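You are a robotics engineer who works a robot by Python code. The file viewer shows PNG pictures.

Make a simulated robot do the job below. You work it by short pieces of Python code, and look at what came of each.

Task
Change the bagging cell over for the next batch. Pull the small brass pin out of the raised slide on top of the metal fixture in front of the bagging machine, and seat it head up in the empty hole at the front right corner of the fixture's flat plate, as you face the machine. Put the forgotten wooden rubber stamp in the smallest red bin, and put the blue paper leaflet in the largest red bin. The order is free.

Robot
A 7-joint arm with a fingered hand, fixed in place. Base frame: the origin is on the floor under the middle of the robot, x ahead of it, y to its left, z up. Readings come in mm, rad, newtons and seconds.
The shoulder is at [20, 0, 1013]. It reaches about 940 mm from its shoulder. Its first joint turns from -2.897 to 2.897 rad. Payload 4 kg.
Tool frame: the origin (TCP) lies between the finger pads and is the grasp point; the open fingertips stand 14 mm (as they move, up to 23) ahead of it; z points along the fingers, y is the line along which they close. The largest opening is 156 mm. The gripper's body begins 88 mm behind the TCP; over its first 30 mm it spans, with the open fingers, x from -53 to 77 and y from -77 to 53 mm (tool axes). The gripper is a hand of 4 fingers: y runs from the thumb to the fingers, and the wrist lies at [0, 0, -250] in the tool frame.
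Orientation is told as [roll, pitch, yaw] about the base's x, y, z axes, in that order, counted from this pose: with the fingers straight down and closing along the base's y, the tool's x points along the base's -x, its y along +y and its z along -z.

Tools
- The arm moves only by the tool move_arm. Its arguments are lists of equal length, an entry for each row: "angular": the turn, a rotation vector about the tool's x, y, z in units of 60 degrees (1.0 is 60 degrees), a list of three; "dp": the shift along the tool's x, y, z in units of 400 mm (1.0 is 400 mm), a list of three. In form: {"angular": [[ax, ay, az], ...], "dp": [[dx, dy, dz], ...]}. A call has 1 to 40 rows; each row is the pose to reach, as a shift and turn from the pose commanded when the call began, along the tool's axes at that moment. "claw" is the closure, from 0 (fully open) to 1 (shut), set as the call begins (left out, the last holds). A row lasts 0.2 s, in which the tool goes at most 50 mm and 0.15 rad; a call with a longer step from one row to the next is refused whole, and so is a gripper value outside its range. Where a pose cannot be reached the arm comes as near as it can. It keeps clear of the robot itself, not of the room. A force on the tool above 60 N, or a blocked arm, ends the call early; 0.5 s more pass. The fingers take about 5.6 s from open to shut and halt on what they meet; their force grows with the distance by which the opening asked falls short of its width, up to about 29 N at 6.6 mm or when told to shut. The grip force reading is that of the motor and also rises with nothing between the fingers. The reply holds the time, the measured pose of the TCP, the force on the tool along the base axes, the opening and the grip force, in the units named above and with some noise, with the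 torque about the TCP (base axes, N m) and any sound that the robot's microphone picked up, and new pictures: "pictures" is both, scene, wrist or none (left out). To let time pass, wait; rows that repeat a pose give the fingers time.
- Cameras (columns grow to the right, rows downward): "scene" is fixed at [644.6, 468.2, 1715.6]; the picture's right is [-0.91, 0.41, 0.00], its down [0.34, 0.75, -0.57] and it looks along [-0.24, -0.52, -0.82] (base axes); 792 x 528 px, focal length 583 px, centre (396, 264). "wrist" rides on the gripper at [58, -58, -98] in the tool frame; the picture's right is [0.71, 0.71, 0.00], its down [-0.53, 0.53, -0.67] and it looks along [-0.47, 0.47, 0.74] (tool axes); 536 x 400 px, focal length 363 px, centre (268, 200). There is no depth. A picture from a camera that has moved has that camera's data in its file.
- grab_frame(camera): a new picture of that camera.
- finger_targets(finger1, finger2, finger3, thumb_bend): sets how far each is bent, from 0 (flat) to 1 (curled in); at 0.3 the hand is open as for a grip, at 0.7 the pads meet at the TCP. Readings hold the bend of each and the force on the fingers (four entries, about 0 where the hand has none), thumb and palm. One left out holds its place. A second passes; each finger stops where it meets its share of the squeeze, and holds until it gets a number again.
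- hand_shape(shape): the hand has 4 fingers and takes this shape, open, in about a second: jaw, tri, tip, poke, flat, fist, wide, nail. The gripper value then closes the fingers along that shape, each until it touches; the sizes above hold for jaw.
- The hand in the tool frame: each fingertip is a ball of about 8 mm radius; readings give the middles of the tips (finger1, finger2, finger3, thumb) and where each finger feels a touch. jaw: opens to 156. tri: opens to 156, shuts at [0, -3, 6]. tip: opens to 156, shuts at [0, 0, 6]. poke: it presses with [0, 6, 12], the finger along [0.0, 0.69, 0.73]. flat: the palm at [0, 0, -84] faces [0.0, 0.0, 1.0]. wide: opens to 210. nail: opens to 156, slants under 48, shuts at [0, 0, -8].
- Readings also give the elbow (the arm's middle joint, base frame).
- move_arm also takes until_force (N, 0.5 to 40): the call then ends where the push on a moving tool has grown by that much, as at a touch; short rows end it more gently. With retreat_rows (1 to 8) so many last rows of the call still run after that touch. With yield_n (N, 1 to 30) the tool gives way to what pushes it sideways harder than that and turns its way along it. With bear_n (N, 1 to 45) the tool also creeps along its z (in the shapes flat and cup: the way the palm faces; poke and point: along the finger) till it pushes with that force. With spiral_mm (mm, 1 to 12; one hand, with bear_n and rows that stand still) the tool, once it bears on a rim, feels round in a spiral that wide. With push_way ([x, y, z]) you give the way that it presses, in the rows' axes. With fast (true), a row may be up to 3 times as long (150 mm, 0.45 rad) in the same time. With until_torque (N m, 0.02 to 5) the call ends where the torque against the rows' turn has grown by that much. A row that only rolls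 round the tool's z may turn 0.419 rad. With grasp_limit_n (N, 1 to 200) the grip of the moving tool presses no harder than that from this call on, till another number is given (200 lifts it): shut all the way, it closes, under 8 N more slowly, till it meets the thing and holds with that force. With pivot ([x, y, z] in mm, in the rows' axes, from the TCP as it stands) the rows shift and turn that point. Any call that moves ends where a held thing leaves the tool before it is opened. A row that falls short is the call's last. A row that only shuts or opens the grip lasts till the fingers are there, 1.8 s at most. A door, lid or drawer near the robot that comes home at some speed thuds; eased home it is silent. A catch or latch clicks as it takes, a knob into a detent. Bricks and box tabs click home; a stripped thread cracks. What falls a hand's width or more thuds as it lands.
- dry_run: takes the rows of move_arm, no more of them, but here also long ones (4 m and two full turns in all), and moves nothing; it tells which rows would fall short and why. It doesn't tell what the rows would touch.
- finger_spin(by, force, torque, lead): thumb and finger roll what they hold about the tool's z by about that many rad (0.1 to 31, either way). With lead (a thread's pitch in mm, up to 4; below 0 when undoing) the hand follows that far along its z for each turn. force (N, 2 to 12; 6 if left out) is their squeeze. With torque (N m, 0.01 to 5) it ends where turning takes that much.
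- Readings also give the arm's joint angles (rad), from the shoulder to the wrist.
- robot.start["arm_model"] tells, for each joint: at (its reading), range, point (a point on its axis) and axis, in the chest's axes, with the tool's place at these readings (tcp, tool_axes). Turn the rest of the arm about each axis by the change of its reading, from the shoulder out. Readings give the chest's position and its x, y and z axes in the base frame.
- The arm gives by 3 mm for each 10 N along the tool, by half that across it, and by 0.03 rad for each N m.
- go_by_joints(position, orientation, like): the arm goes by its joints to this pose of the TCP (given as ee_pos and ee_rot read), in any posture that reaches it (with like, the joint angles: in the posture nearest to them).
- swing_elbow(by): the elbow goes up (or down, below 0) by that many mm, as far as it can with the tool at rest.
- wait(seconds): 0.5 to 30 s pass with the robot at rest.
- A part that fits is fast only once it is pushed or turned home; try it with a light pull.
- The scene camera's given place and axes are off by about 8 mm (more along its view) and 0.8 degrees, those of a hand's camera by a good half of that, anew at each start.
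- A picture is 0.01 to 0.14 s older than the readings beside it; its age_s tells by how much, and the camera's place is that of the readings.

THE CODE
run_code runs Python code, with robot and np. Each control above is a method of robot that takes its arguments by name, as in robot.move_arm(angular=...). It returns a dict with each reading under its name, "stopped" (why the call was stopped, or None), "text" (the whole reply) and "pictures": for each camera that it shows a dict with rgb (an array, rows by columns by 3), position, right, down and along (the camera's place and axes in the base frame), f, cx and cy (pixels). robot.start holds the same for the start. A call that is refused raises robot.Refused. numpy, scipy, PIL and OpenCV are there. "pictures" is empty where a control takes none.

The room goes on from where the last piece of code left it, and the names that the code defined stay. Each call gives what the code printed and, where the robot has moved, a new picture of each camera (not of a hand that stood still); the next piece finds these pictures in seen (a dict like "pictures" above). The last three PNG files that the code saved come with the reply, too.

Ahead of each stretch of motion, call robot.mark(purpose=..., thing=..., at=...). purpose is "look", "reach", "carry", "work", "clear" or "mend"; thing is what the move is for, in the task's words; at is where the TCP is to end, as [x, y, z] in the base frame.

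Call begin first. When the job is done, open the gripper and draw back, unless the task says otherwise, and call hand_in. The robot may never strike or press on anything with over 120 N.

Request:
begin()

```text
The code runs in /workdir/runs/start0.
t: 0.0
ee_pos: [266.0, 201.9, 1212.6]
ee_rot: [0.0, 0.0, 0.0]
wrist_force: [-0.7, 0.1, 0.1]
moment: [-0.02, 0.02, 0.01]
grip_width: 155.7
gripper_force: 0.1
shape: jaw
bend: [0.3, 0.3, 0.3, 0.3]
finger forces: [0.0, 0.0, 0.0, 0.0, 0.0, 0.1]
fingertips: [[86.1, 0.0, 5.9], [-0.2, 86.2, 5.8], [-86.1, -0.2, 6.0], [0.3, -85.6, 6.1]]
joint angles: [-1.895, -0.365, -0.843, 1.524, 2.861, -1.855, 2.578]
elbow: [78.6, -77.2, 1325.1]
chest position: [-0.3, 0.5, 1012.4]
chest axes: [[1.0, 0.0, 0.0], [0.0, 1.0, 0.0], [0.0, 0.0, 1.0]]
at 0 s; pictures: scene, wrist
```

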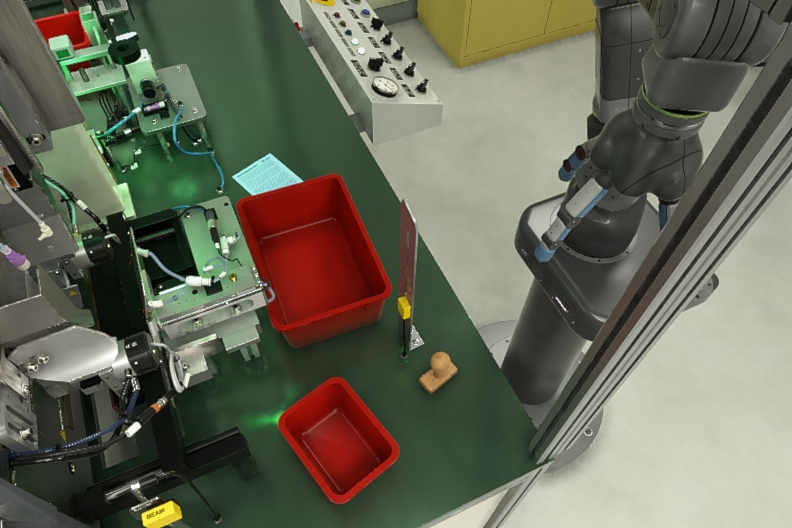

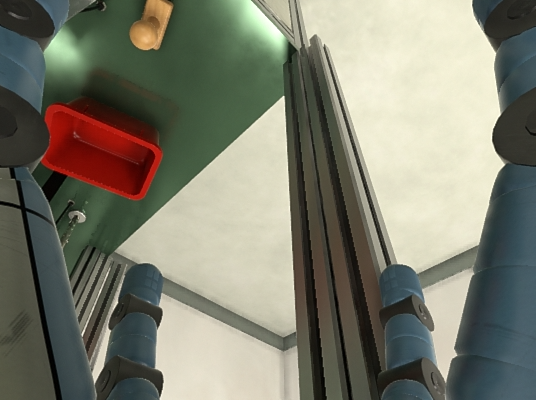

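```python
import numpy as np, cv2
from PIL import Image
s=robot.start
for k,v in s.items():
    if k!='pictures': print(k, v)
for c,p in s['pictures'].items():
    print(c,{k:(v if k!='rgb' else v.shape) for k,v in p.items()})
sc=s['pictures']['scene']; wr0=s['pictures']['wrist']
Image.fromarray(sc['rgb']).resize((1584,1056),Image.LANCZOS).save('scene2x.png')
def crop(p,x0,y0,x1,y1,k,name):
    im=Image.fromarray(p['rgb'] if isinstance(p,dict) else p).crop((x0,y0,x1,y1)).resize(((x1-x0)*k,(y1-y0)*k),Image.BICUBIC); im.save(name)
crop(sc,120,180,300,380,6,'fix.png')
```

```text
stopped None
text t: 0.0
ee_pos: [266.0, 201.9, 1212.6]
ee_rot: [0.0, 0.0, 0.0]
wrist_force: [-0.7, 0.1, 0.1]
moment: [-0.02, 0.02, 0.01]
grip_width: 155.7
gripper_force: 0.1
shape: jaw
bend: [0.3, 0.3, 0.3, 0.3]
finger forces: [0.0, 0.0, 0.0, 0.0, 0.0, 0.1]
fingertips: [[86.1, 0.0, 5.9], [-0.2, 86.2, 5.8], [-86.1, -0.2, 6.0], [0.3, -85.6, 6.1]]
joint angles: [-1.895, -0.365, -0.843, 1.524, 2.861, -1.855, 2.578]
elbow: [78.6, -77.2, 1325.1]
chest position: [-0.3, 0.5, 1012.4]
chest axes: [[1.0, 0.0, 0.0], [0.0, 1.0, 0.0], [0.0, 0.0, 1.0]]
t 0.0
ee_pos [266.0, 201.9, 1212.6]
ee_rot [0.0, 0.0, 0.0]
wrist_force [-0.7, 0.1, 0.1]
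moment [-0.02, 0.02, 0.01]
grip_width 155.7
gripper_force 0.1
shape jaw
bend [0.3, 0.3, 0.3, 0.3]
finger forces [0.0, 0.0, 0.0, 0.0, 0.0, 0.1]
fingertips [[86.1, 0.0, 5.9], [-0.2, 86.2, 5.8], [-86.1, -0.2, 6.0], [0.3, -85.6, 6.1]]
joint angles [-1.895, -0.365, -0.843, 1.524, 2.861, -1.855, 2.578]
elbow [78.6, -77.2, 1325.1]
chest position [-0.3, 0.5, 1012.4]
chest axes [[1.0, 0.0, 0.0], [0.0, 1.0, 0.0], [0.0, 0.0, 1.0]]
arm_model {'at': [-1.89578, -0.36425, -0.8423, 1.52402, 2.8599, -1.85528, 2.57715], 'range': [[-2.86234, 2.86234], [-1.46608, 2.05949], [-2.56563, 2.56563], [0.03491, 2.56563], [-2.86234, 2.86234], [-2.00713, 0.95993], [-3.00197, 3.00197]], 'point': [[20.0, 0.0, -164.7], [20.0, 0.0, 0.0], [31.1, -33.0, 91.3], [76.0, -79.1, 313.2], [139.2, 1.5, 380.2], [266.3, 202.4, 449.8], [266.4, 202.4, 379.8]], 'axis': [[0.0, 0.0, -1.0], [-0.9476, -0.3194, 0.0], [0.1138, -0.3375, 0.9344], [-0.8535, 0.4482, 0.2658], [0.5132, 0.8111, 0.2806], [0.8449, -0.535, 0.001], [0.0008, -0.0006, -1.0]], 'slides': [False, False, False, False, False, False, False], 'tcp': [266.5, 202.2, 199.4], 'tool_axes': [[-1.0, 0.0001, -0.0008], [0.0001, 1.0, -0.0006], [0.0008, -0.0006, -1.0]]}
scene {'position': array([ 644.6,  468.2, 1715.6]), 'right': array([-0.9101,  0.4144,  0.    ]), 'down': array([ 0.3393,  0.7452, -0.574 ]), 'along': array([-0.2379, -0.5224, -0.8189]), 'f': 583.1, 'cx': 396.0, 'cy': 264.0, 'age_s': 0.019, 'rgb': (528, 792, 3)}
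wrist {'position': array([ 206.4,  144.1, 1311.1]), 'right': array([-0.7062,  0.708 , -0.0017]), 'down': array([0.5257, 0.5261, 0.6685]), 'along': array([ 0.4741,  0.4712, -0.7437]), 'f': 363.1, 'cx': 268.0, 'cy': 200.0, 'age_s': 0.044, 'rgb': (400, 536, 3)}
at 0 s; pictures: scene2x.png, fix.png
```

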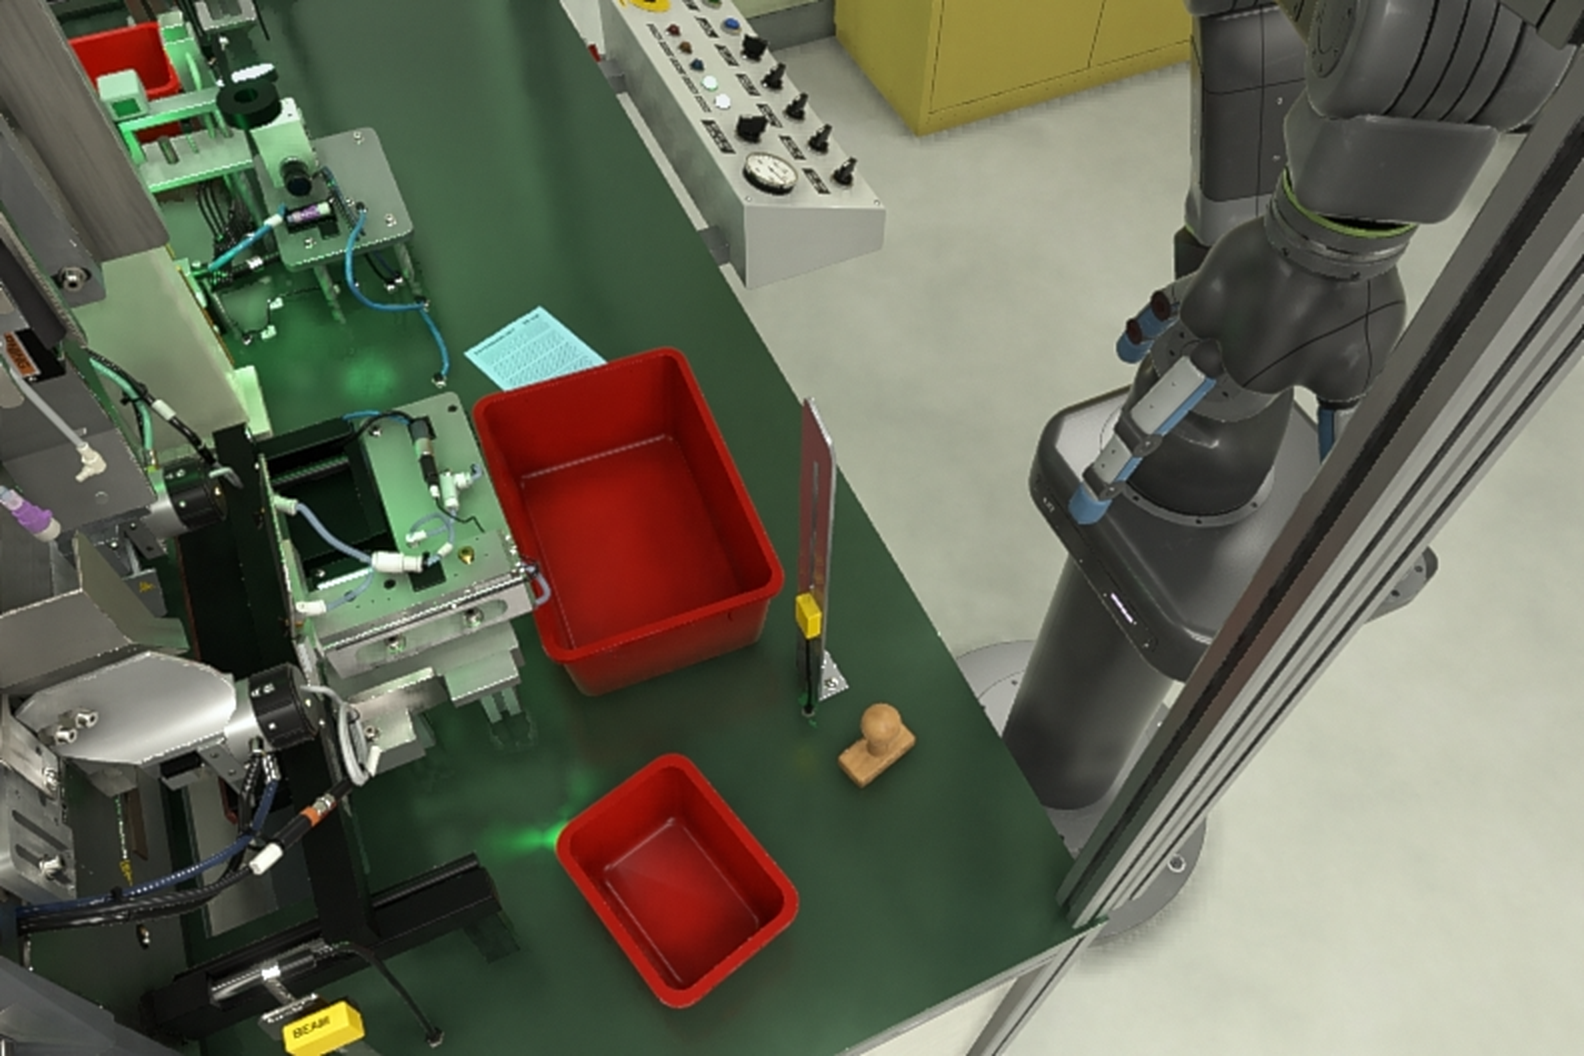

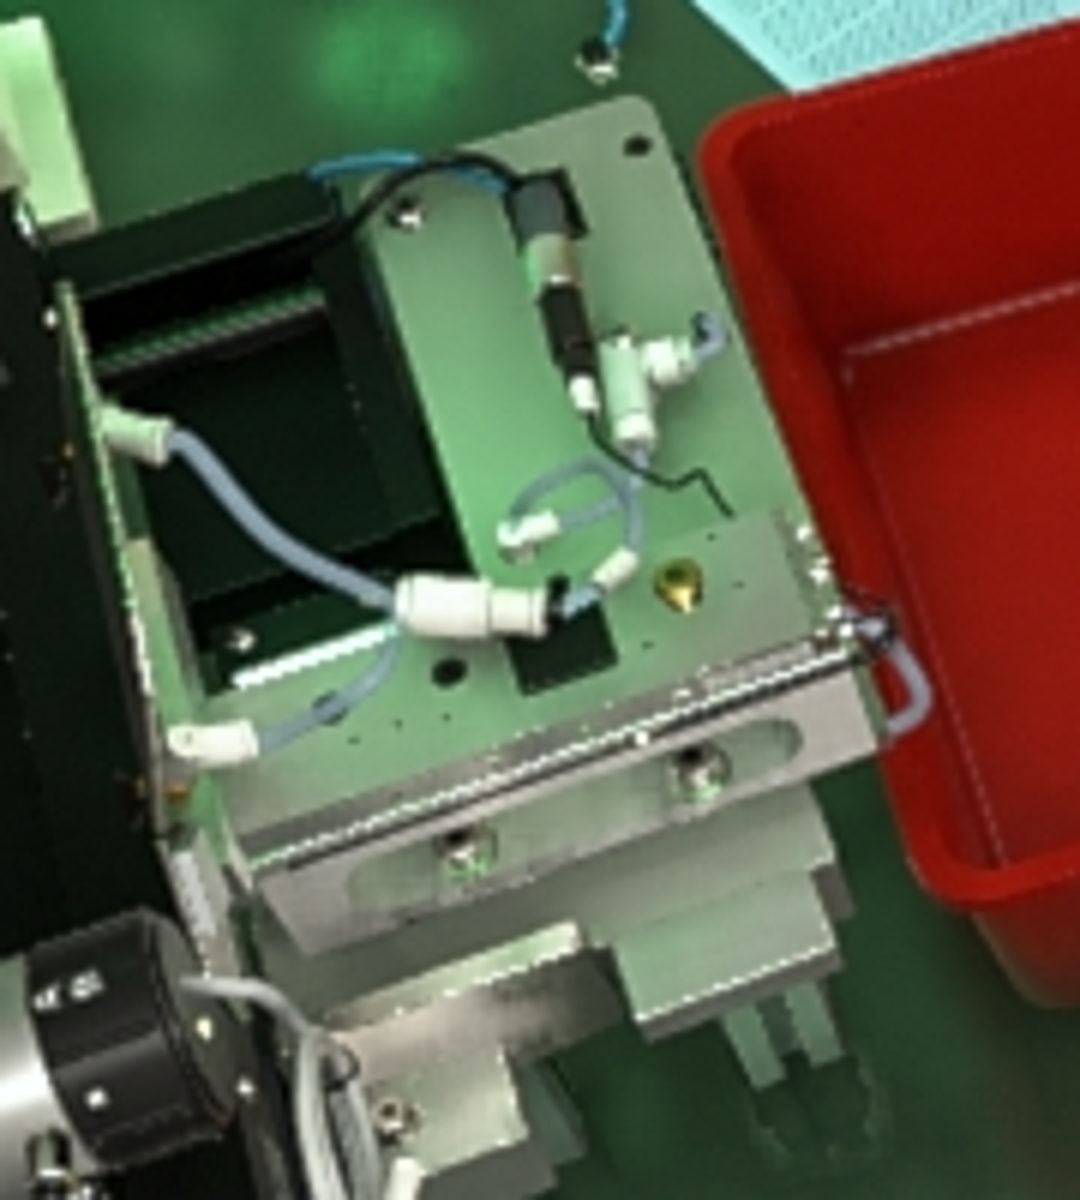

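```python
def ray(p,u,v):
    d=p['along']+p['right']*(u-p['cx'])/p['f']+p['down']*(v-p['cy'])/p['f']
    return np.array(p['position'],float), d/np.linalg.norm(d)
def onz(p,u,v,z):
    o,d=ray(p,u,v); return o+d*(z-o[2])/d[2]
def proj(p,X):
    q=np.array(X,float)-p['position']; z=q@p['along']
    return np.array([p['cx']+p['f']*(q@p['right'])/z, p['cy']+p['f']*(q@p['down'])/z])
def tri(*obs):
    A=np.zeros((3,3));b=np.zeros(3);R=[ray(*o) for o in obs]
    for o,d in R:
        M=np.eye(3)-np.outer(d,d);A+=M;b+=M@o
    X=np.linalg.solve(A,b)
    return X,[round(float(np.linalg.norm(np.cross(X-o,d))),1) for o,d in R]
np.set_printoptions(precision=1,suppress=True)
crop(wr0,30,0,230,220,5,'w.png')
crop(sc,265,330,475,520,5,'s.png')
crop(sc,20,0,220,180,5,'s2.png')
print(tri((sc,440.5,361),(wr0,145,35)))
```

```text
(array([409.9, 135.2, 870.1]), [6.6, 6.6])
at 0 s; pictures: w.png, s.png, s2.png
```

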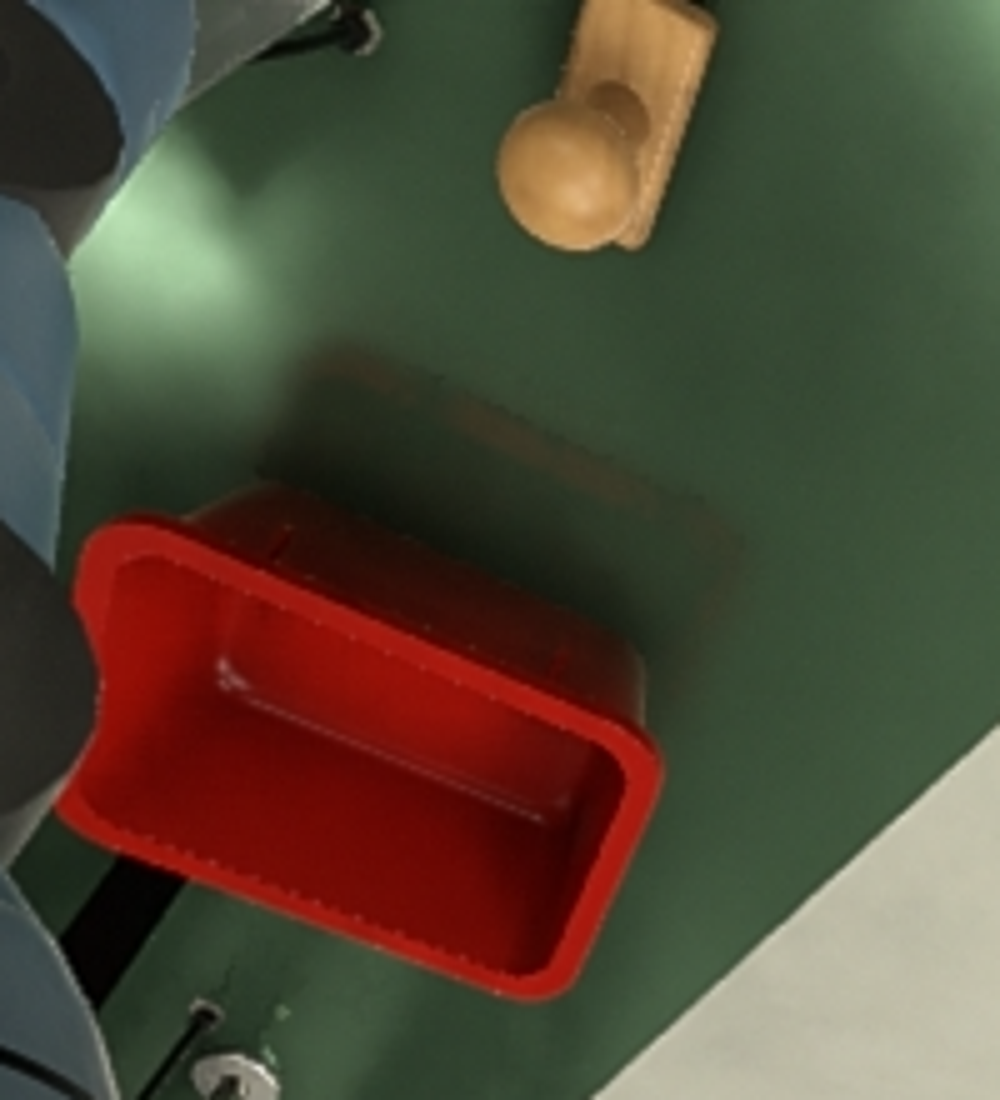

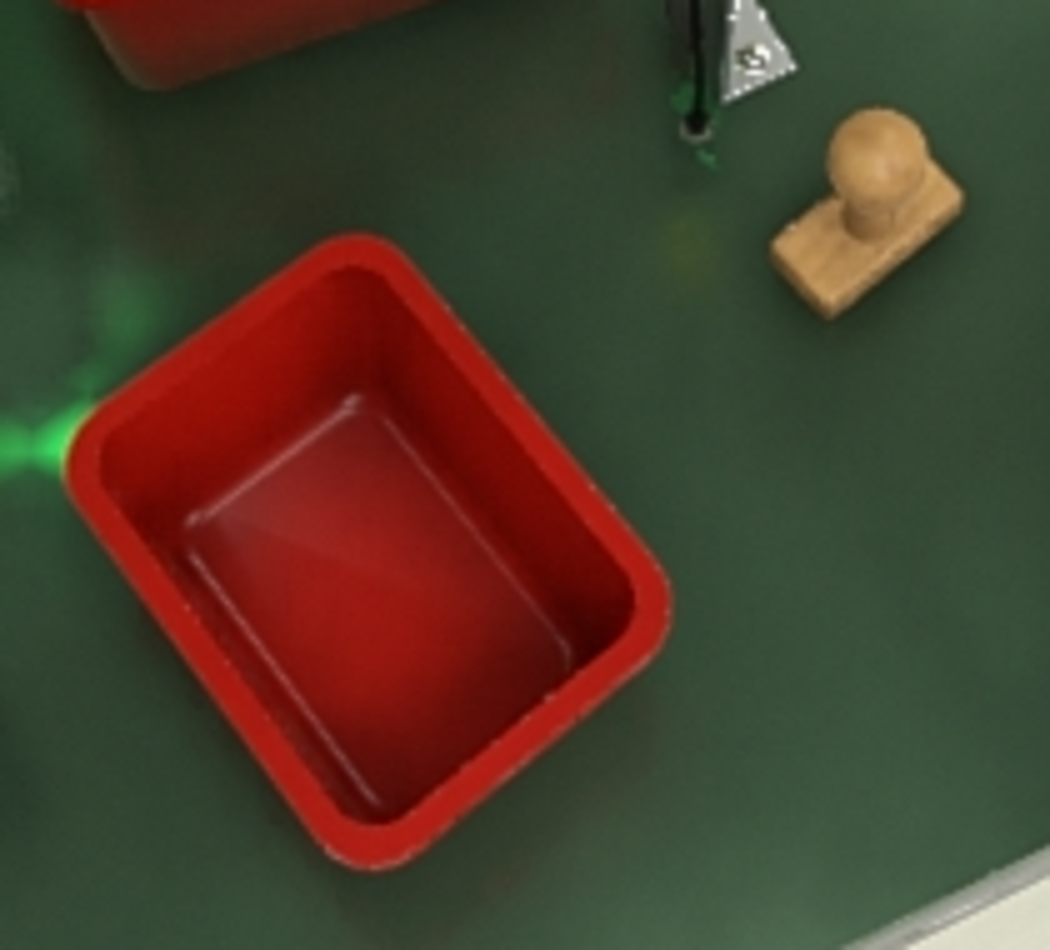

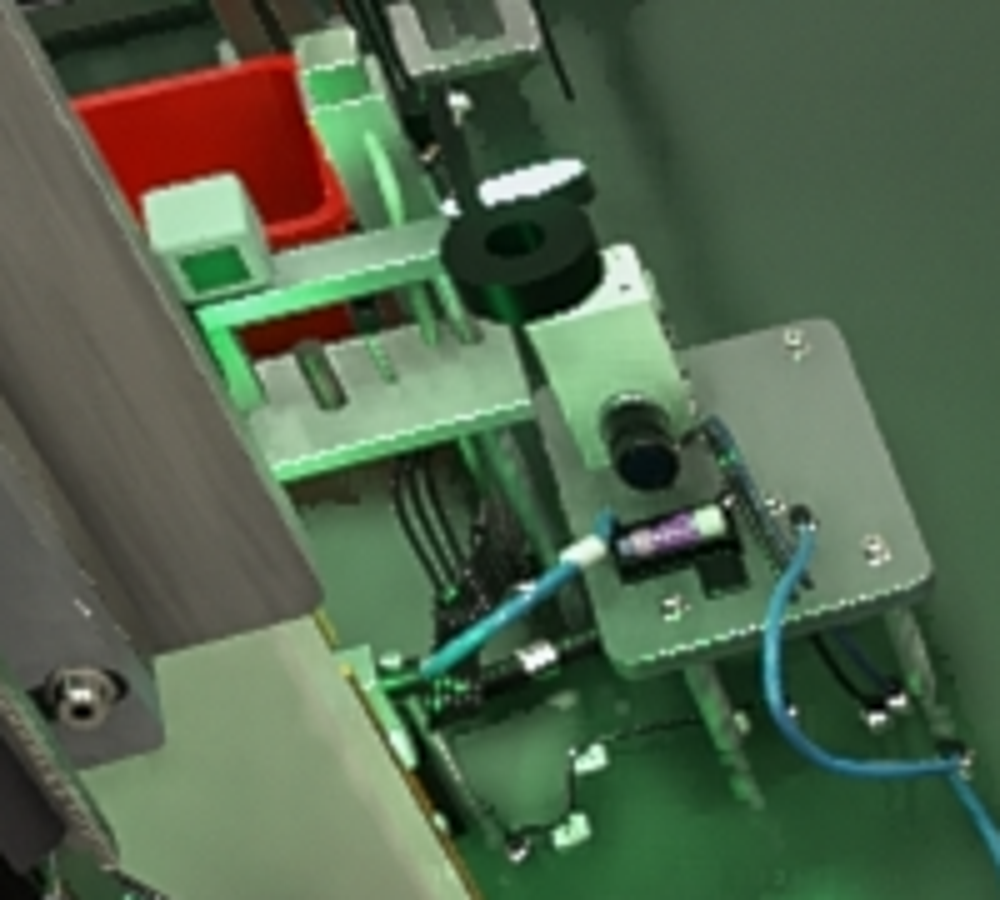

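```python
print('knob',tri((sc,440.6,361.6),(wr0,143.6,35)))
print('grommet',tri((sc,404.2,356.2),(wr0,101,6)))
print('grommet2',tri((sc,217.5,520),(wr0,71,203)))
print('bin c1',tri((sc,265+358/5,330+238/5),(wr0,30+105/5,527/5)))
print('bin c2',tri((sc,265+672/5,330+605/5),(wr0,30+660/5,755/5)))
print('bin c3',tri((sc,265+372/5,330+868/5),(wr0,30+555/5,995/5)))
print('stamp corner',tri((sc,265+962/5,330+192/5),(wr0,30+712/5,20/5)))
for z in (800,):
  for n,(u,v) in dict(l1=(232.5,177.5),l2=(270,153.5),l3=(303,181),l4=(251,195),tedge=(535,425),tedge2=(290,20),tcorner=(550,462),stand=(415,345),bigb=(296,347),bigb2=(380,322)).items(): print(n,onz(sc,u,v,z))
for z in (900,930):
  for n,(u,v) in dict(b1=(235,199),b2=(340,172),b3=(394,294),b4=(277,335),f1=(35,20),f2=(79,11),f3=(90,43)).items(): print(n,onz(sc,u,v,z))
for z in (900,950,1000):
  print(onz(sc,233.3,277.5,z),onz(sc,226.2,204.3,z))
crop(sc,370,180,470,400,5,'s.png')
crop(sc,220,140,320,210,10,'s2.png')
Image.fromarray(wr0['rgb']).resize((1072,800),Image.LANCZOS).save('w.png')
```

```text
knob (array([410.6, 135. , 869.7]), [5.4, 5.4])
grommet (array([446.2,  76.8, 808.8]), [6.0, 6.0])
grommet2 (array([802.9, 201.1, 805.2]), [6.9, 6.9])
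bin c1 (array([571.3,  96.1, 875.3]), [6.3, 6.3])
bin c2 (array([528.7, 239.4, 876.2]), [7.1, 7.1])
bin c3 (array([633.4, 269.4, 873.6]), [6.5, 6.5])
stamp corner (array([376.9, 139. , 821.4]), [6.4, 6.4])
l1 [ 603.4 -466.6  800. ]
l2 [ 508.5 -502.9  800. ]
l3 [ 469.4 -394.5  800. ]
l4 [ 581.5 -401.9  800. ]
tedge [306.3 264.1 800. ]
tedge2 [ 305.3 -970.9  800. ]
tcorner [316.7 323.8 800. ]
stand [420.   55.2 800. ]
bigb [610.5 -27.3 800. ]
bigb2 [457.3 -12.2 800. ]
b1 [ 618.2 -309.6  900. ]
b2 [ 416.1 -293.   900. ]
b3 [435.7   1.5 900. ]
b4 [634.6  -5.5 900. ]
f1 [  903.3 -1069.1   900. ]
f2 [  801.5 -1064.7   900. ]
f3 [ 795.3 -918.3  900. ]
b1 [ 619.2 -281.   930. ]
b2 [ 424.5 -265.   930. ]
b3 [443.4  18.7 930. ]
b4 [635.   11.9 930. ]
f1 [  893.8 -1012.6   930. ]
f2 [  795.8 -1008.3   930. ]
f3 [ 789.7 -867.3  930. ]
[ 668.  -140.2  900. ] [ 636.4 -303.7  900. ]
[ 666.6 -102.9  950. ] [ 636.9 -256.3  950. ]
[ 665.1  -65.6 1000. ] [ 637.4 -209.  1000. ]
at 0 s; pictures: s.png, s2.png, w.png
```

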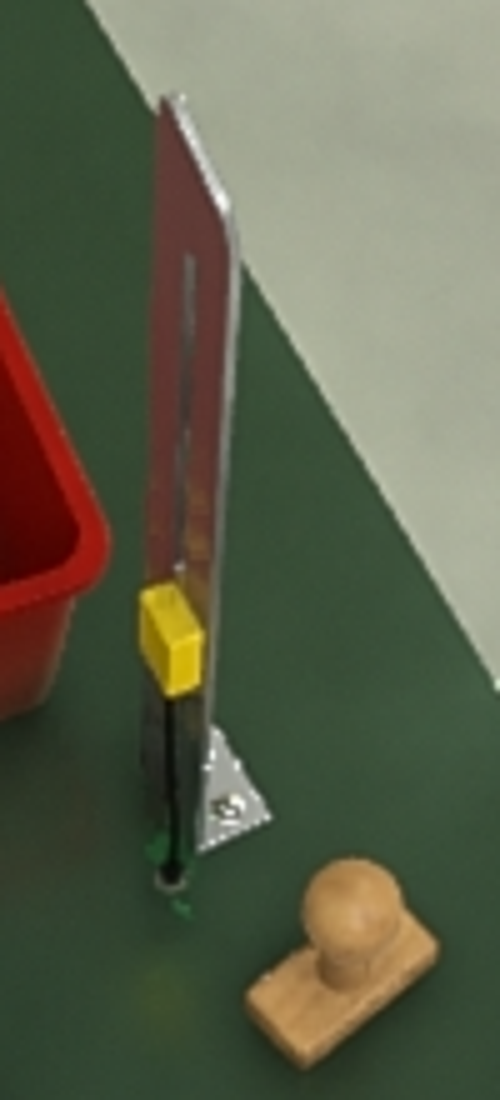

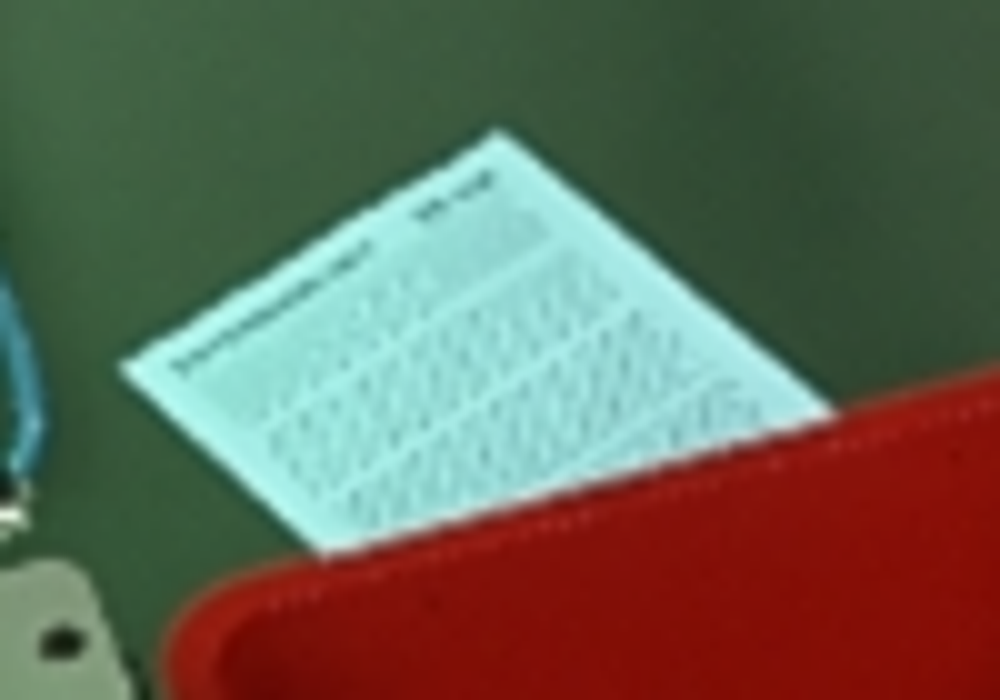

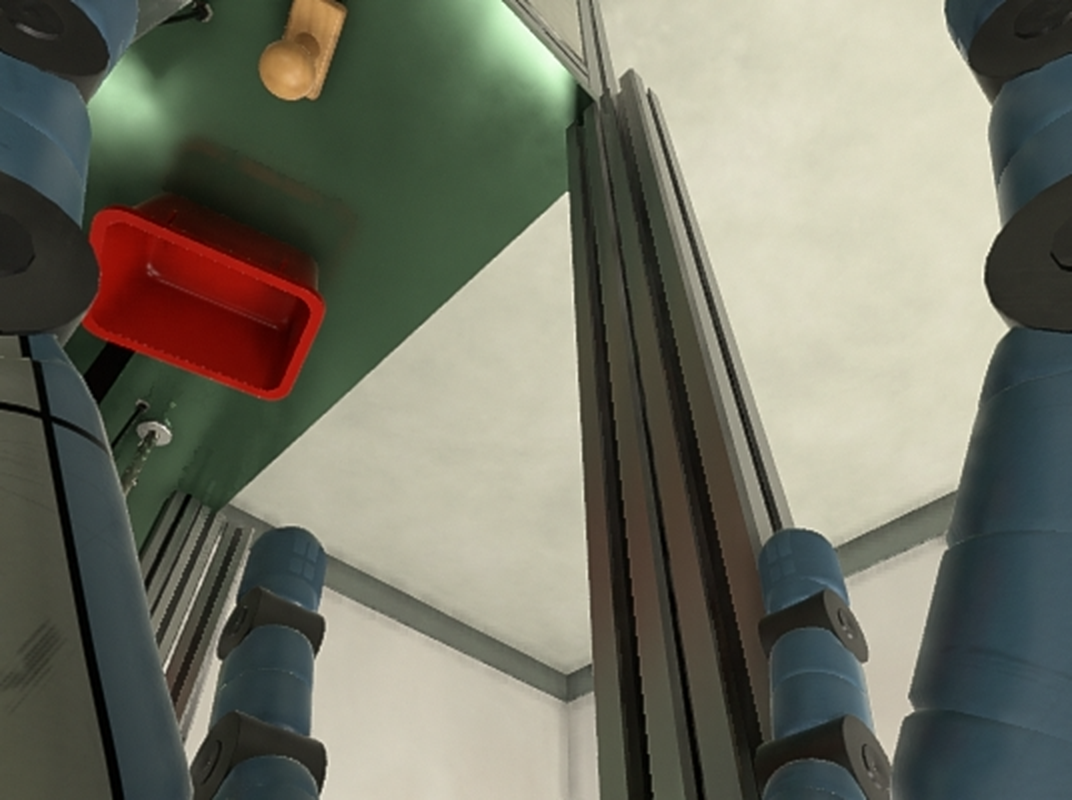

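```python
from scipy.spatial.transform import Rotation as Ro, Slerp
from scipy.interpolate import PchipInterpolator
R0=np.diag([-1.,1,-1])
def RR(yaw,roll=0,pitch=0): return Ro.from_euler('xyz',[roll,pitch,yaw],degrees=True).as_matrix()@R0
def Rm(r): return Ro.from_euler('xyz',r['ee_rot']).as_matrix()@R0
cmd={'p':np.array(s['ee_pos'],float),'R':RR(0)}
def rows(poses):
    A=[];D=[]
    for p,R in poses:
        D.append((cmd['R'].T@(np.array(p,float)-cmd['p'])/400).tolist())
        A.append((Ro.from_matrix(cmd['R'].T@R).as_rotvec()/np.radians(60)).tolist())
    return dict(angular=A,dp=D)
def path(wps,step=35,astep=0.12,nmin=1,ease=True):
    P=[cmd['p']]+[np.array(w[0],float) for w in wps]
    Rs=[cmd['R']]+[(RR(w[1]) if np.isscalar(w[1]) else w[1]) for w in wps]
    V=[Ro.from_matrix(R@cmd['R'].T).as_rotvec() for R in Rs]
    t=[0]
    for i in range(1,len(P)): t.append(t[-1]+max(np.linalg.norm(P[i]-P[i-1])/step,np.linalg.norm(V[i]-V[i-1])/astep,1e-3))
    f=PchipInterpolator(t,np.hstack([P,V]))
    tt=np.linspace(0,t[-1],1000);X=f(tt);d=np.diff(X,axis=0)
    L=np.r_[0,np.cumsum(np.maximum(np.linalg.norm(d[:,:3],axis=1)/step,np.linalg.norm(d[:,3:],axis=1)/astep)+1e-9)]
    n=max(nmin,int(np.ceil(L[-1]))+(2 if ease and L[-1]>1.5 else 0))
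    w=np.ones(n)
    if ease and n>=4: w[0]=w[-1]=0.35; w[1]=w[-2]=0.75
    u=np.cumsum(w)/w.sum()*L[-1]
    Y=f(np.interp(u,L,tt))
    return [(y[:3],Ro.from_rotvec(y[3:]).as_matrix()@cmd['R']) for y in Y]
LOG=[]
def show(r):
    print({k:r.get(k) for k in ('t','stopped','ee_pos','ee_rot','wrist_force','moment','grip_width','gripper_force','finger forces','fingertips','joint angles','elbow')})
def run(poses,**kw):
    r=robot.move_arm(**rows(poses),**kw)
    if r['stopped'] or 'bear_n' in kw or 'yield_n' in kw:
        cmd['p']=np.array(r['ee_pos'],float); cmd['R']=poses[-1][1] if not r['stopped'] else Rm(r); print(r['text'])
    else:
        cmd['p']=np.array(poses[-1][0],float); cmd['R']=poses[-1][1]; show(r)
    LOG.append(r); return r
def go(wps,step=35,astep=0.12,nmin=1,**kw): return run(path(wps,step,astep,nmin),**kw)
def dry(wps): print(robot.dry_run(**rows([(w[0],RR(w[1]) if np.isscalar(w[1]) else w[1]) for w in wps]))['text'])
# bracket
b=onz(sc,410,350,802);print(b)
for z in (1000,1050,1080,1100): print(z,onz(sc,416,222,z),onz(sc,404.5,199,z))
print('stamp base',[onz(sc,265+u/5,330+v/5,819) for u,v in [(770,243),(828,300),(962,190)]])
for y in (0,-30,60):
    print(y); dry([((390,160,1080),y),((410,135,870),y),((600,180,1000),y),((600,180,875),y),((660,-100,1100),y),((667,-100,960),y),((637,-256,950),y),((530,-415,1100),y),((530,-415,815),y)])
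im=cv2.resize(sc['rgb'],None,fx=2,fy=2,interpolation=cv2.INTER_CUBIC)
for zz,rad in ((88,53),(118,53),(150,53),(180,40),(250,55)):
    pts=np.array([proj(sc,cmd['p']+[rad*np.cos(a),rad*np.sin(a),zz])*2 for a in np.linspace(0,6.283,40)]).astype(np.int32)
    cv2.polylines(im,[pts],True,(255,255,0),1)
for t in s['fingertips']:
    cv2.circle(im,tuple((proj(sc,cmd['p']+R0@t)*2).astype(int).tolist()),4,(255,0,0),1)
Image.fromarray(im[0:600,1000:]).resize((1168,1200)).save('s.png')
```

```text
[432.6  61.2 802. ]
1000 [ 374.4  -48.9 1000. ] [ 370.7 -100.  1000. ]
1050 [ 393.3  -12.8 1050. ] [ 389.8  -60.3 1050. ]
1080 [ 404.6    8.9 1080. ] [ 401.3  -36.5 1080. ]
1100 [ 412.2   23.4 1100. ] [ 408.9  -20.6 1100. ]
stamp base [array([445.3, 122.2, 819. ]), array([436.8, 148. , 819. ]), array([378.7, 131.6, 819. ])]
0
would fall short: row 3, 4, 5, 6, 8, 9 (row 3: joint 1 at its end (1 is at the shoulder); short by 15.0 mm and 0.0 rad; another posture of the arm reaches the last pose)
fingertips at the last pose, as now bent (base frame): [[445.0, -415.0, 810.0], [531.0, -329.0, 810.0], [617.0, -415.0, 810.0], [531.0, -501.0, 810.0]]
-30
would fall short: row 3, 4, 5, 6, 8, 9 (row 3: joint 1 at its end (1 is at the shoulder); short by 15.0 mm and 0.0 rad; another posture of the arm reaches the last pose)
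fingertips at the last pose, as now bent (base frame): [[456.0, -372.0, 810.0], [574.0, -340.0, 810.0], [605.0, -458.0, 810.0], [488.0, -489.0, 810.0]]
60
would fall short: row 3, 4, 5, 6, 8, 9 (row 3: joint 1 at its end (1 is at the shoulder); short by 15.0 mm and 0.0 rad; another posture of the arm reaches the last pose)
fingertips at the last pose, as now bent (base frame): [[488.0, -489.0, 810.0], [456.0, -372.0, 810.0], [574.0, -340.0, 810.0], [605.0, -458.0, 810.0]]
at 0 s; pictures: scene, wrist, s.png
```

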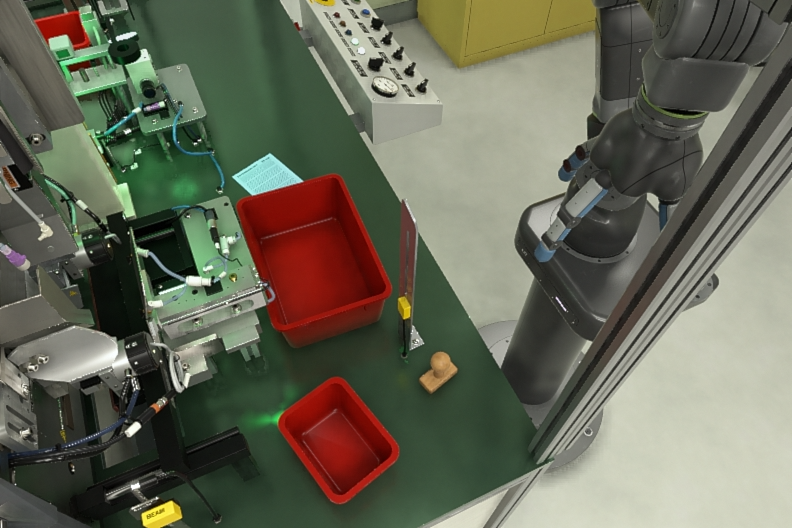

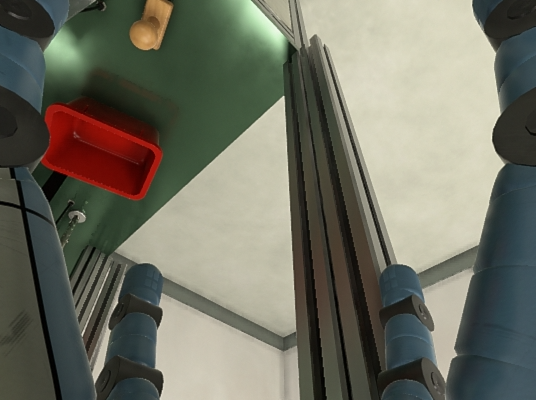

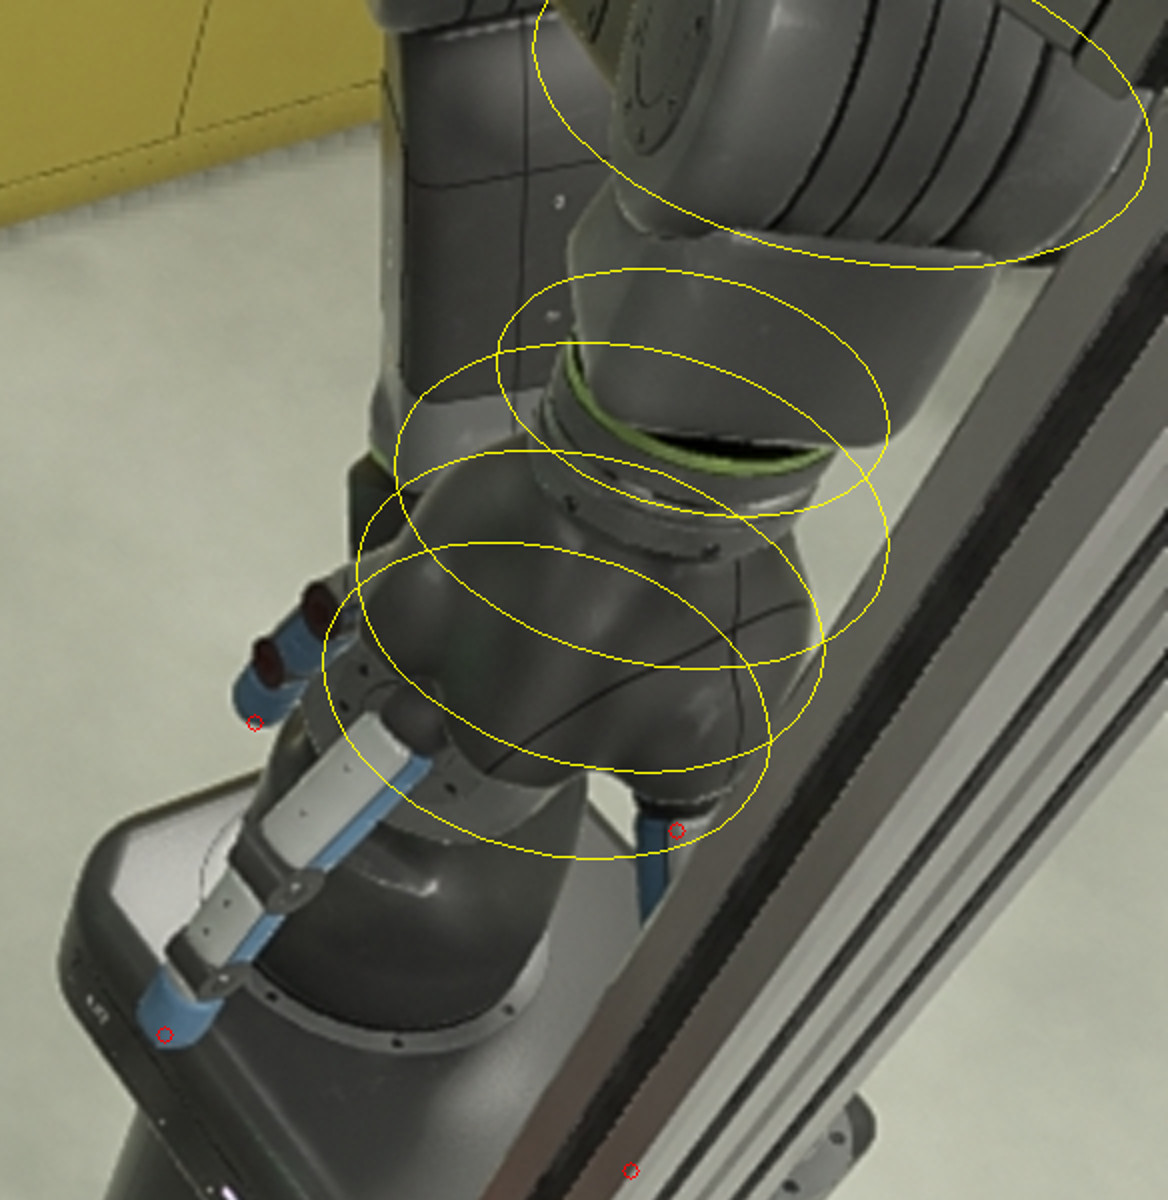

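```python
from scipy.optimize import least_squares
am=s['arm_model'];q0=np.array(am['at']);rng=np.array(am['range']);CH=np.array([0,0,1013.])
PT=np.array(am['point'])+CH;AX=np.array(am['axis']);AX/=np.linalg.norm(AX,axis=1)[:,None]
def fk(q):
    R=np.eye(3);t=np.zeros(3);pts=[];axs=[]
    for i in range(7):
        pts.append(R@PT[i]+t);axs.append(R@AX[i])
        Ri=Ro.from_rotvec(AX[i]*(q[i]-q0[i])).as_matrix()
        t=t+R@(PT[i]-Ri@PT[i]);R=R@Ri
    return R@(np.array(am['tcp'])+CH)+t,R@np.array(am['tool_axes']).T,np.array(pts),np.array(axs)
def ik(p,R,qi,w=0.3):
    def f(q):
        a,b,_,_=fk(q);return np.r_[a-p,300*Ro.from_matrix(b@R.T).as_rotvec(),w*(q-qi)]
    r=least_squares(f,np.clip(qi,rng[:,0]+1e-3,rng[:,1]-1e-3),bounds=(rng[:,0],rng[:,1]))
    return r.x,np.linalg.norm(r.fun[:6])
np.set_printoptions(precision=2,suppress=True,linewidth=160)
print(fk(np.zeros(7)))
print(np.linalg.norm(PT[3]-PT[1]),np.linalg.norm(PT[5]-PT[3]))
def LE(yaw,tilt,az): # wrist leans by tilt toward azimuth az
    a=np.radians(az);ax=np.array([-np.sin(a),np.cos(a),0])
    return Ro.from_rotvec(ax*np.radians(tilt)).as_matrix()@RR(yaw)
for name,p,R in [('stamp',(410,135,868),LE(-30,15,140)),('binup',(600,182,970),LE(-30,15,140)),('bin',(600,182,872),LE(-30,15,140)),('pinup',(667,-100,1020),LE(0,20,180)),('pin',(667,-100,950),LE(0,20,180)),('hole',(637,-270,990),LE(0,20,180)),('leaf',(530,-415,812),RR(-20)),('leafup',(530,-415,1050),LE(-20,20,140)),('big',(530,-140,950),LE(-20,0,140))]:
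    for qi in (q0,np.array([0.3,0.7,0.6,1.2,2.7,-1.2,2.5]),np.array([-0.8,0.7,-0.6,1.2,-2.7,-1.2,2.5]),np.array([0,0.7,0,1.2,0,0.8,0])):
        q,e=ik(np.array(p,float),R,qi);print(name,q,round(e,1),fk(q)[2][3].round(),fk(q)[2][5].round())
```

```text
(array([  20.35,    0.12, 1953.44]), array([[-0., -1., -0.],
       [ 1., -0.,  0.],
       [-0., -0.,  1.]]), array([[  20.  ,    0.  ,  848.3 ],
       [  20.  ,    0.  , 1013.  ],
       [  19.99,    0.02, 1110.71],
       [  57.29,    0.02, 1338.73],
       [  20.11,    0.01, 1455.34],
       [  20.2 ,    0.02, 1703.04],
       [  20.26,    0.05, 1773.04]]), array([[ 0.,  0., -1.],
       [-0.,  1.,  0.],
       [ 0., -0.,  1.],
       [ 0.,  1.,  0.],
       [-0.,  0.,  1.],
       [-0.,  1., -0.],
       [-0.,  0.,  1.]]))
327.8521770554529 366.21837747442436
stamp [-0.77  0.17 -0.31  2.15  2.86 -0.75  2.76] 0.0 [  93.   55. 1328.] [ 360.  177. 1110.]
stamp [ 0.17  0.21  0.69  2.15  2.61 -0.81  2.97] 0.0 [ 118.    8. 1326.] [ 360.  177. 1110.]
stamp [-1.61  0.44 -1.27  2.15 -2.86 -0.75  2.29] 0.0 [  50.  150. 1303.] [ 360.  177. 1110.]
stamp [-0.26  0.17  0.23  2.15 -0.41  0.77 -0.28] 0.0 [ 105.   32. 1328.] [ 360.  177. 1110.]
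binup [-0.37  0.59  0.05  1.22  2.86 -1.22  2.58] 0.0 [ 218.   78. 1262.] [ 550.  224. 1212.]
binup [-0.04  0.66  0.59  1.22  2.53 -1.3   2.75] 0.0 [ 243.   29. 1252.] [ 550.  224. 1212.]
binup [-0.86  0.71 -0.78  1.22 -2.86 -1.22  2.28] 0.0 [ 191.  160. 1243.] [ 550.  224. 1212.]
binup [-0.74  0.51 -0.47  1.46 -0.    0.96 -0.71] 40.6 [ 171.  114. 1280.] [ 514.  206. 1190.]
bin [-0.4   0.68  0.    1.36  2.86 -1.    2.63] 0.0 [ 235.   90. 1244.] [ 550.  224. 1114.]
bin [-0.05  0.74  0.53  1.36  2.47 -1.1   2.85] 0.0 [ 262.   32. 1232.] [ 550.  224. 1114.]
bin [-0.83  0.78 -0.68  1.36 -2.86 -1.    2.3 ] 0.0 [ 205.  170. 1224.] [ 550.  224. 1114.]
bin [-0.64  0.69 -0.36  1.38 -0.    0.96 -0.67] 4.1 [ 216.  130. 1241.] [ 547.  222. 1112.]
pinup [-2.3  -1.   -1.67  1.15  2.02 -1.38  1.89] 0.0 [ 231. -182. 1185.] [ 581. -100. 1255.]
pinup [ 0.62  0.66  0.76  1.15  2.67 -1.14  1.64] 0.0 [ 215. -108. 1253.] [ 581. -100. 1255.]
pinup [-0.15  0.61 -0.55  1.15 -2.71 -1.13  1.19] 0.0 [ 233.   14. 1262.] [ 581. -100. 1255.]
pinup [ 0.25  0.5   0.12  1.29 -0.    0.96 -1.73] 19.6 [ 203.  -43. 1282.] [ 563.  -96. 1242.]
pin [-2.25 -1.06 -1.73  1.3   1.97 -1.25  1.96] 0.0 [ 230. -200. 1166.] [ 581. -100. 1185.]
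pin [ 0.65  0.71  0.76  1.3   2.62 -0.97  1.69] 0.0 [ 220. -120. 1243.] [ 581. -100. 1185.]
pin [-0.14  0.64 -0.5   1.3  -2.7  -0.96  1.15] 0.0 [ 240.   14. 1255.] [ 581. -100. 1185.]
pin [ 0.39  0.61  0.33  1.29 -0.17  0.92 -1.64] 0.0 [ 224.  -72. 1259.] [ 581. -100. 1185.]
hole [-2.07 -1.1  -1.67  1.06  2.03 -1.36  1.58] 0.0 [ 193. -238. 1157.] [ 551. -270. 1225.]
hole [ 0.88  0.78  0.78  1.07  2.7  -1.14  1.34] 0.0 [ 198. -174. 1226.] [ 551. -270. 1225.]
hole [ 0.19  0.71 -0.51  1.06 -2.59 -1.16  0.88] 0.0 [ 250.  -63. 1238.] [ 551. -270. 1225.]
hole [ 0.63  0.6   0.26  1.22 -0.    0.96 -2.01] 20.4 [ 199. -119. 1261.] [ 534. -260. 1213.]
leaf [-2.03 -1.34 -1.88  0.85  1.95 -1.5   1.61] 0.0 [ 194. -271. 1076.] [ 530. -415. 1062.]
leaf [ 0.91  1.1   0.55  0.85  2.63 -1.29  1.43] 0.0 [ 222. -230. 1132.] [ 530. -415. 1062.]
leaf [ 0.47  1.09 -0.51  0.85 -2.68 -1.28  1.06] 0.0 [ 283. -154. 1134.] [ 530. -415. 1062.]
leaf [ 0.68  0.88  0.    1.19 -0.    0.96 -1.9 ] 39.2 [ 233. -174. 1191.] [ 495. -387. 1050.]
leafup [-1.84 -0.97 -1.69  1.06  2.   -1.46  1.69] 0.0 [ 127. -252. 1194.] [ 464. -360. 1285.]
leafup [ 1.02  0.63  0.61  1.06  2.73 -1.2   1.43] 0.0 [ 150. -173. 1259.] [ 464. -360. 1285.]
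leafup [ 0.3   0.64 -0.67  1.06 -2.69 -1.21  1.03] 0.0 [ 221.  -88. 1257.] [ 464. -360. 1285.]
leafup [ 0.67  0.46 -0.01  1.28 -0.    0.96 -1.9 ] 31.4 [ 158. -111. 1289.] [ 442. -341. 1264.]
big [-2.03 -0.97 -1.69  1.48  2.18 -1.53  2.24] 0.0 [ 174. -226. 1194.] [ 530. -140. 1200.]
big [ 0.74  0.52  0.65  1.48  2.82 -1.25  1.87] 0.0 [ 174. -110. 1281.] [ 530. -140. 1200.]
big [-0.22  0.53 -0.67  1.48 -2.8  -1.26  1.43] 0.0 [ 210.   18. 1280.] [ 530. -140. 1200.]
big [ 0.27  0.33  0.    1.71 -0.    0.96 -1.49] 48.4 [ 157.  -38. 1308.] [ 486. -128. 1176.]
at 0 s; pictures: none, as the robot has not moved
```

```python
def bearing(p,u,v):
    o,d=ray(p,u,v);return o[:2],d[:2]/np.linalg.norm(d[:2])
for nm,p,uv in [('wl',wr0,(284,65)),('wl',wr0,(298,399)),('wr',wr0,(328,46)),('wr',wr0,(395,262)),('sl',sc,(530,447)),('sl',sc,(700,165)),('sr',sc,(556,457)),('sr',sc,(790,137))]:
    o,d=bearing(p,*uv);print(nm,np.degrees(np.arctan2(d[1],d[0])).round(1),[(o+d*(x-o[0])/d[0]).round() for x in (280,300,320,340)])
print(onz(wr0,284,64,802),onz(sc,529,448,802))
Rst=LE(-30,10,120)
for p in [(400,140,1000),(400,140,1030),(400,140,960)]:
  for qi in ([-0.5,0.2,0,2.0,2.8,-1.1,2.7],[-0.1,0.2,0.4,2.0,2.7,-1.1,2.7]):
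    q,e=ik(np.array(p,float),Rst,np.array(qi));print(p,q,e)
q,e=ik(np.array((400,140,1000.)),Rst,np.array([-0.1,0.2,0.4,2.0,2.7,-1.1,2.7]))
for a in np.linspace(0,1,11):
    t,R,P,_=fk(q0+(q-q0)*a);print(t.round(),P[5].round(),P[3].round())
```

```text
wl 51.1 [array([280., 235.]), array([300., 260.]), array([320., 285.]), array([340., 310.])]
wl 49.3 [array([280., 230.]), array([300., 253.]), array([320., 276.]), array([340., 299.])]
wr 69.8 [array([280., 344.]), array([300., 398.]), array([320., 453.]), array([340., 507.])]
wr 68.6 [array([280., 332.]), array([300., 383.]), array([320., 434.]), array([340., 485.])]
sl -150.4 [array([280., 261.]), array([300., 273.]), array([320., 284.]), array([340., 295.])]
sl -150.7 [array([280., 263.]), array([300., 274.]), array([320., 286.]), array([340., 297.])]
sr -156.6 [array([280., 311.]), array([300., 319.]), array([320., 328.]), array([340., 337.])]
sr -156.4 [array([280., 309.]), array([300., 318.]), array([320., 326.]), array([340., 335.])]
[332.41 300.46 802.  ] [335.43 292.13 802.  ]
(400, 140, 1000) [ 0.81  0.09  1.32  1.9   2.86 -1.23  2.7 ] 0.01013798024018827
(400, 140, 1000) [ 0.81  0.09  1.33  1.9   2.86 -1.23  2.7 ] 0.007048474130380126
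(400, 140, 1030) [ 1.02  0.1   1.55  1.84  2.86 -1.31  2.69] 0.011380485131893546
(400, 140, 1030) [ 1.02  0.1   1.55  1.84  2.86 -1.31  2.69] 0.008391193176460471
(400, 140, 960) [ 0.4   0.1   0.9   1.97  2.86 -1.12  2.71] 0.0062509521998250295
(400, 140, 960) [ 0.4   0.1   0.9   1.97  2.86 -1.12  2.71] 0.003482639979761408
[ 266.  202. 1212.] [ 266.  202. 1463.] [  76.  -79. 1326.]
[ 268.  203. 1214.] [ 244.  207. 1463.] [  46.  -72. 1332.]
[ 275.  207. 1206.] [ 232.  220. 1452.] [  23.  -57. 1336.]
[ 287.  211. 1189.] [ 233.  237. 1433.] [   9.  -37. 1339.]
[ 304.  213. 1166.] [ 245.  252. 1406.] [   4.  -16. 1340.]
[ 324.  210. 1137.] [ 266.  261. 1375.] [   8.    3. 1341.]
[ 344.  201. 1105.] [ 293.  260. 1342.] [  19.   17. 1340.]
[ 363.  189. 1072.] [ 320.  251. 1311.] [  34.   23. 1340.]
[ 378.  173. 1042.] [ 345.  232. 1283.] [  50.   22. 1339.]
[ 390.  157. 1018.] [ 365.  207. 1261.] [  64.   12. 1338.]
[ 400.  140. 1000.] [ 378.  178. 1247.] [  73.   -3. 1337.]
at 0 s; pictures: none, as the robot has not moved
```

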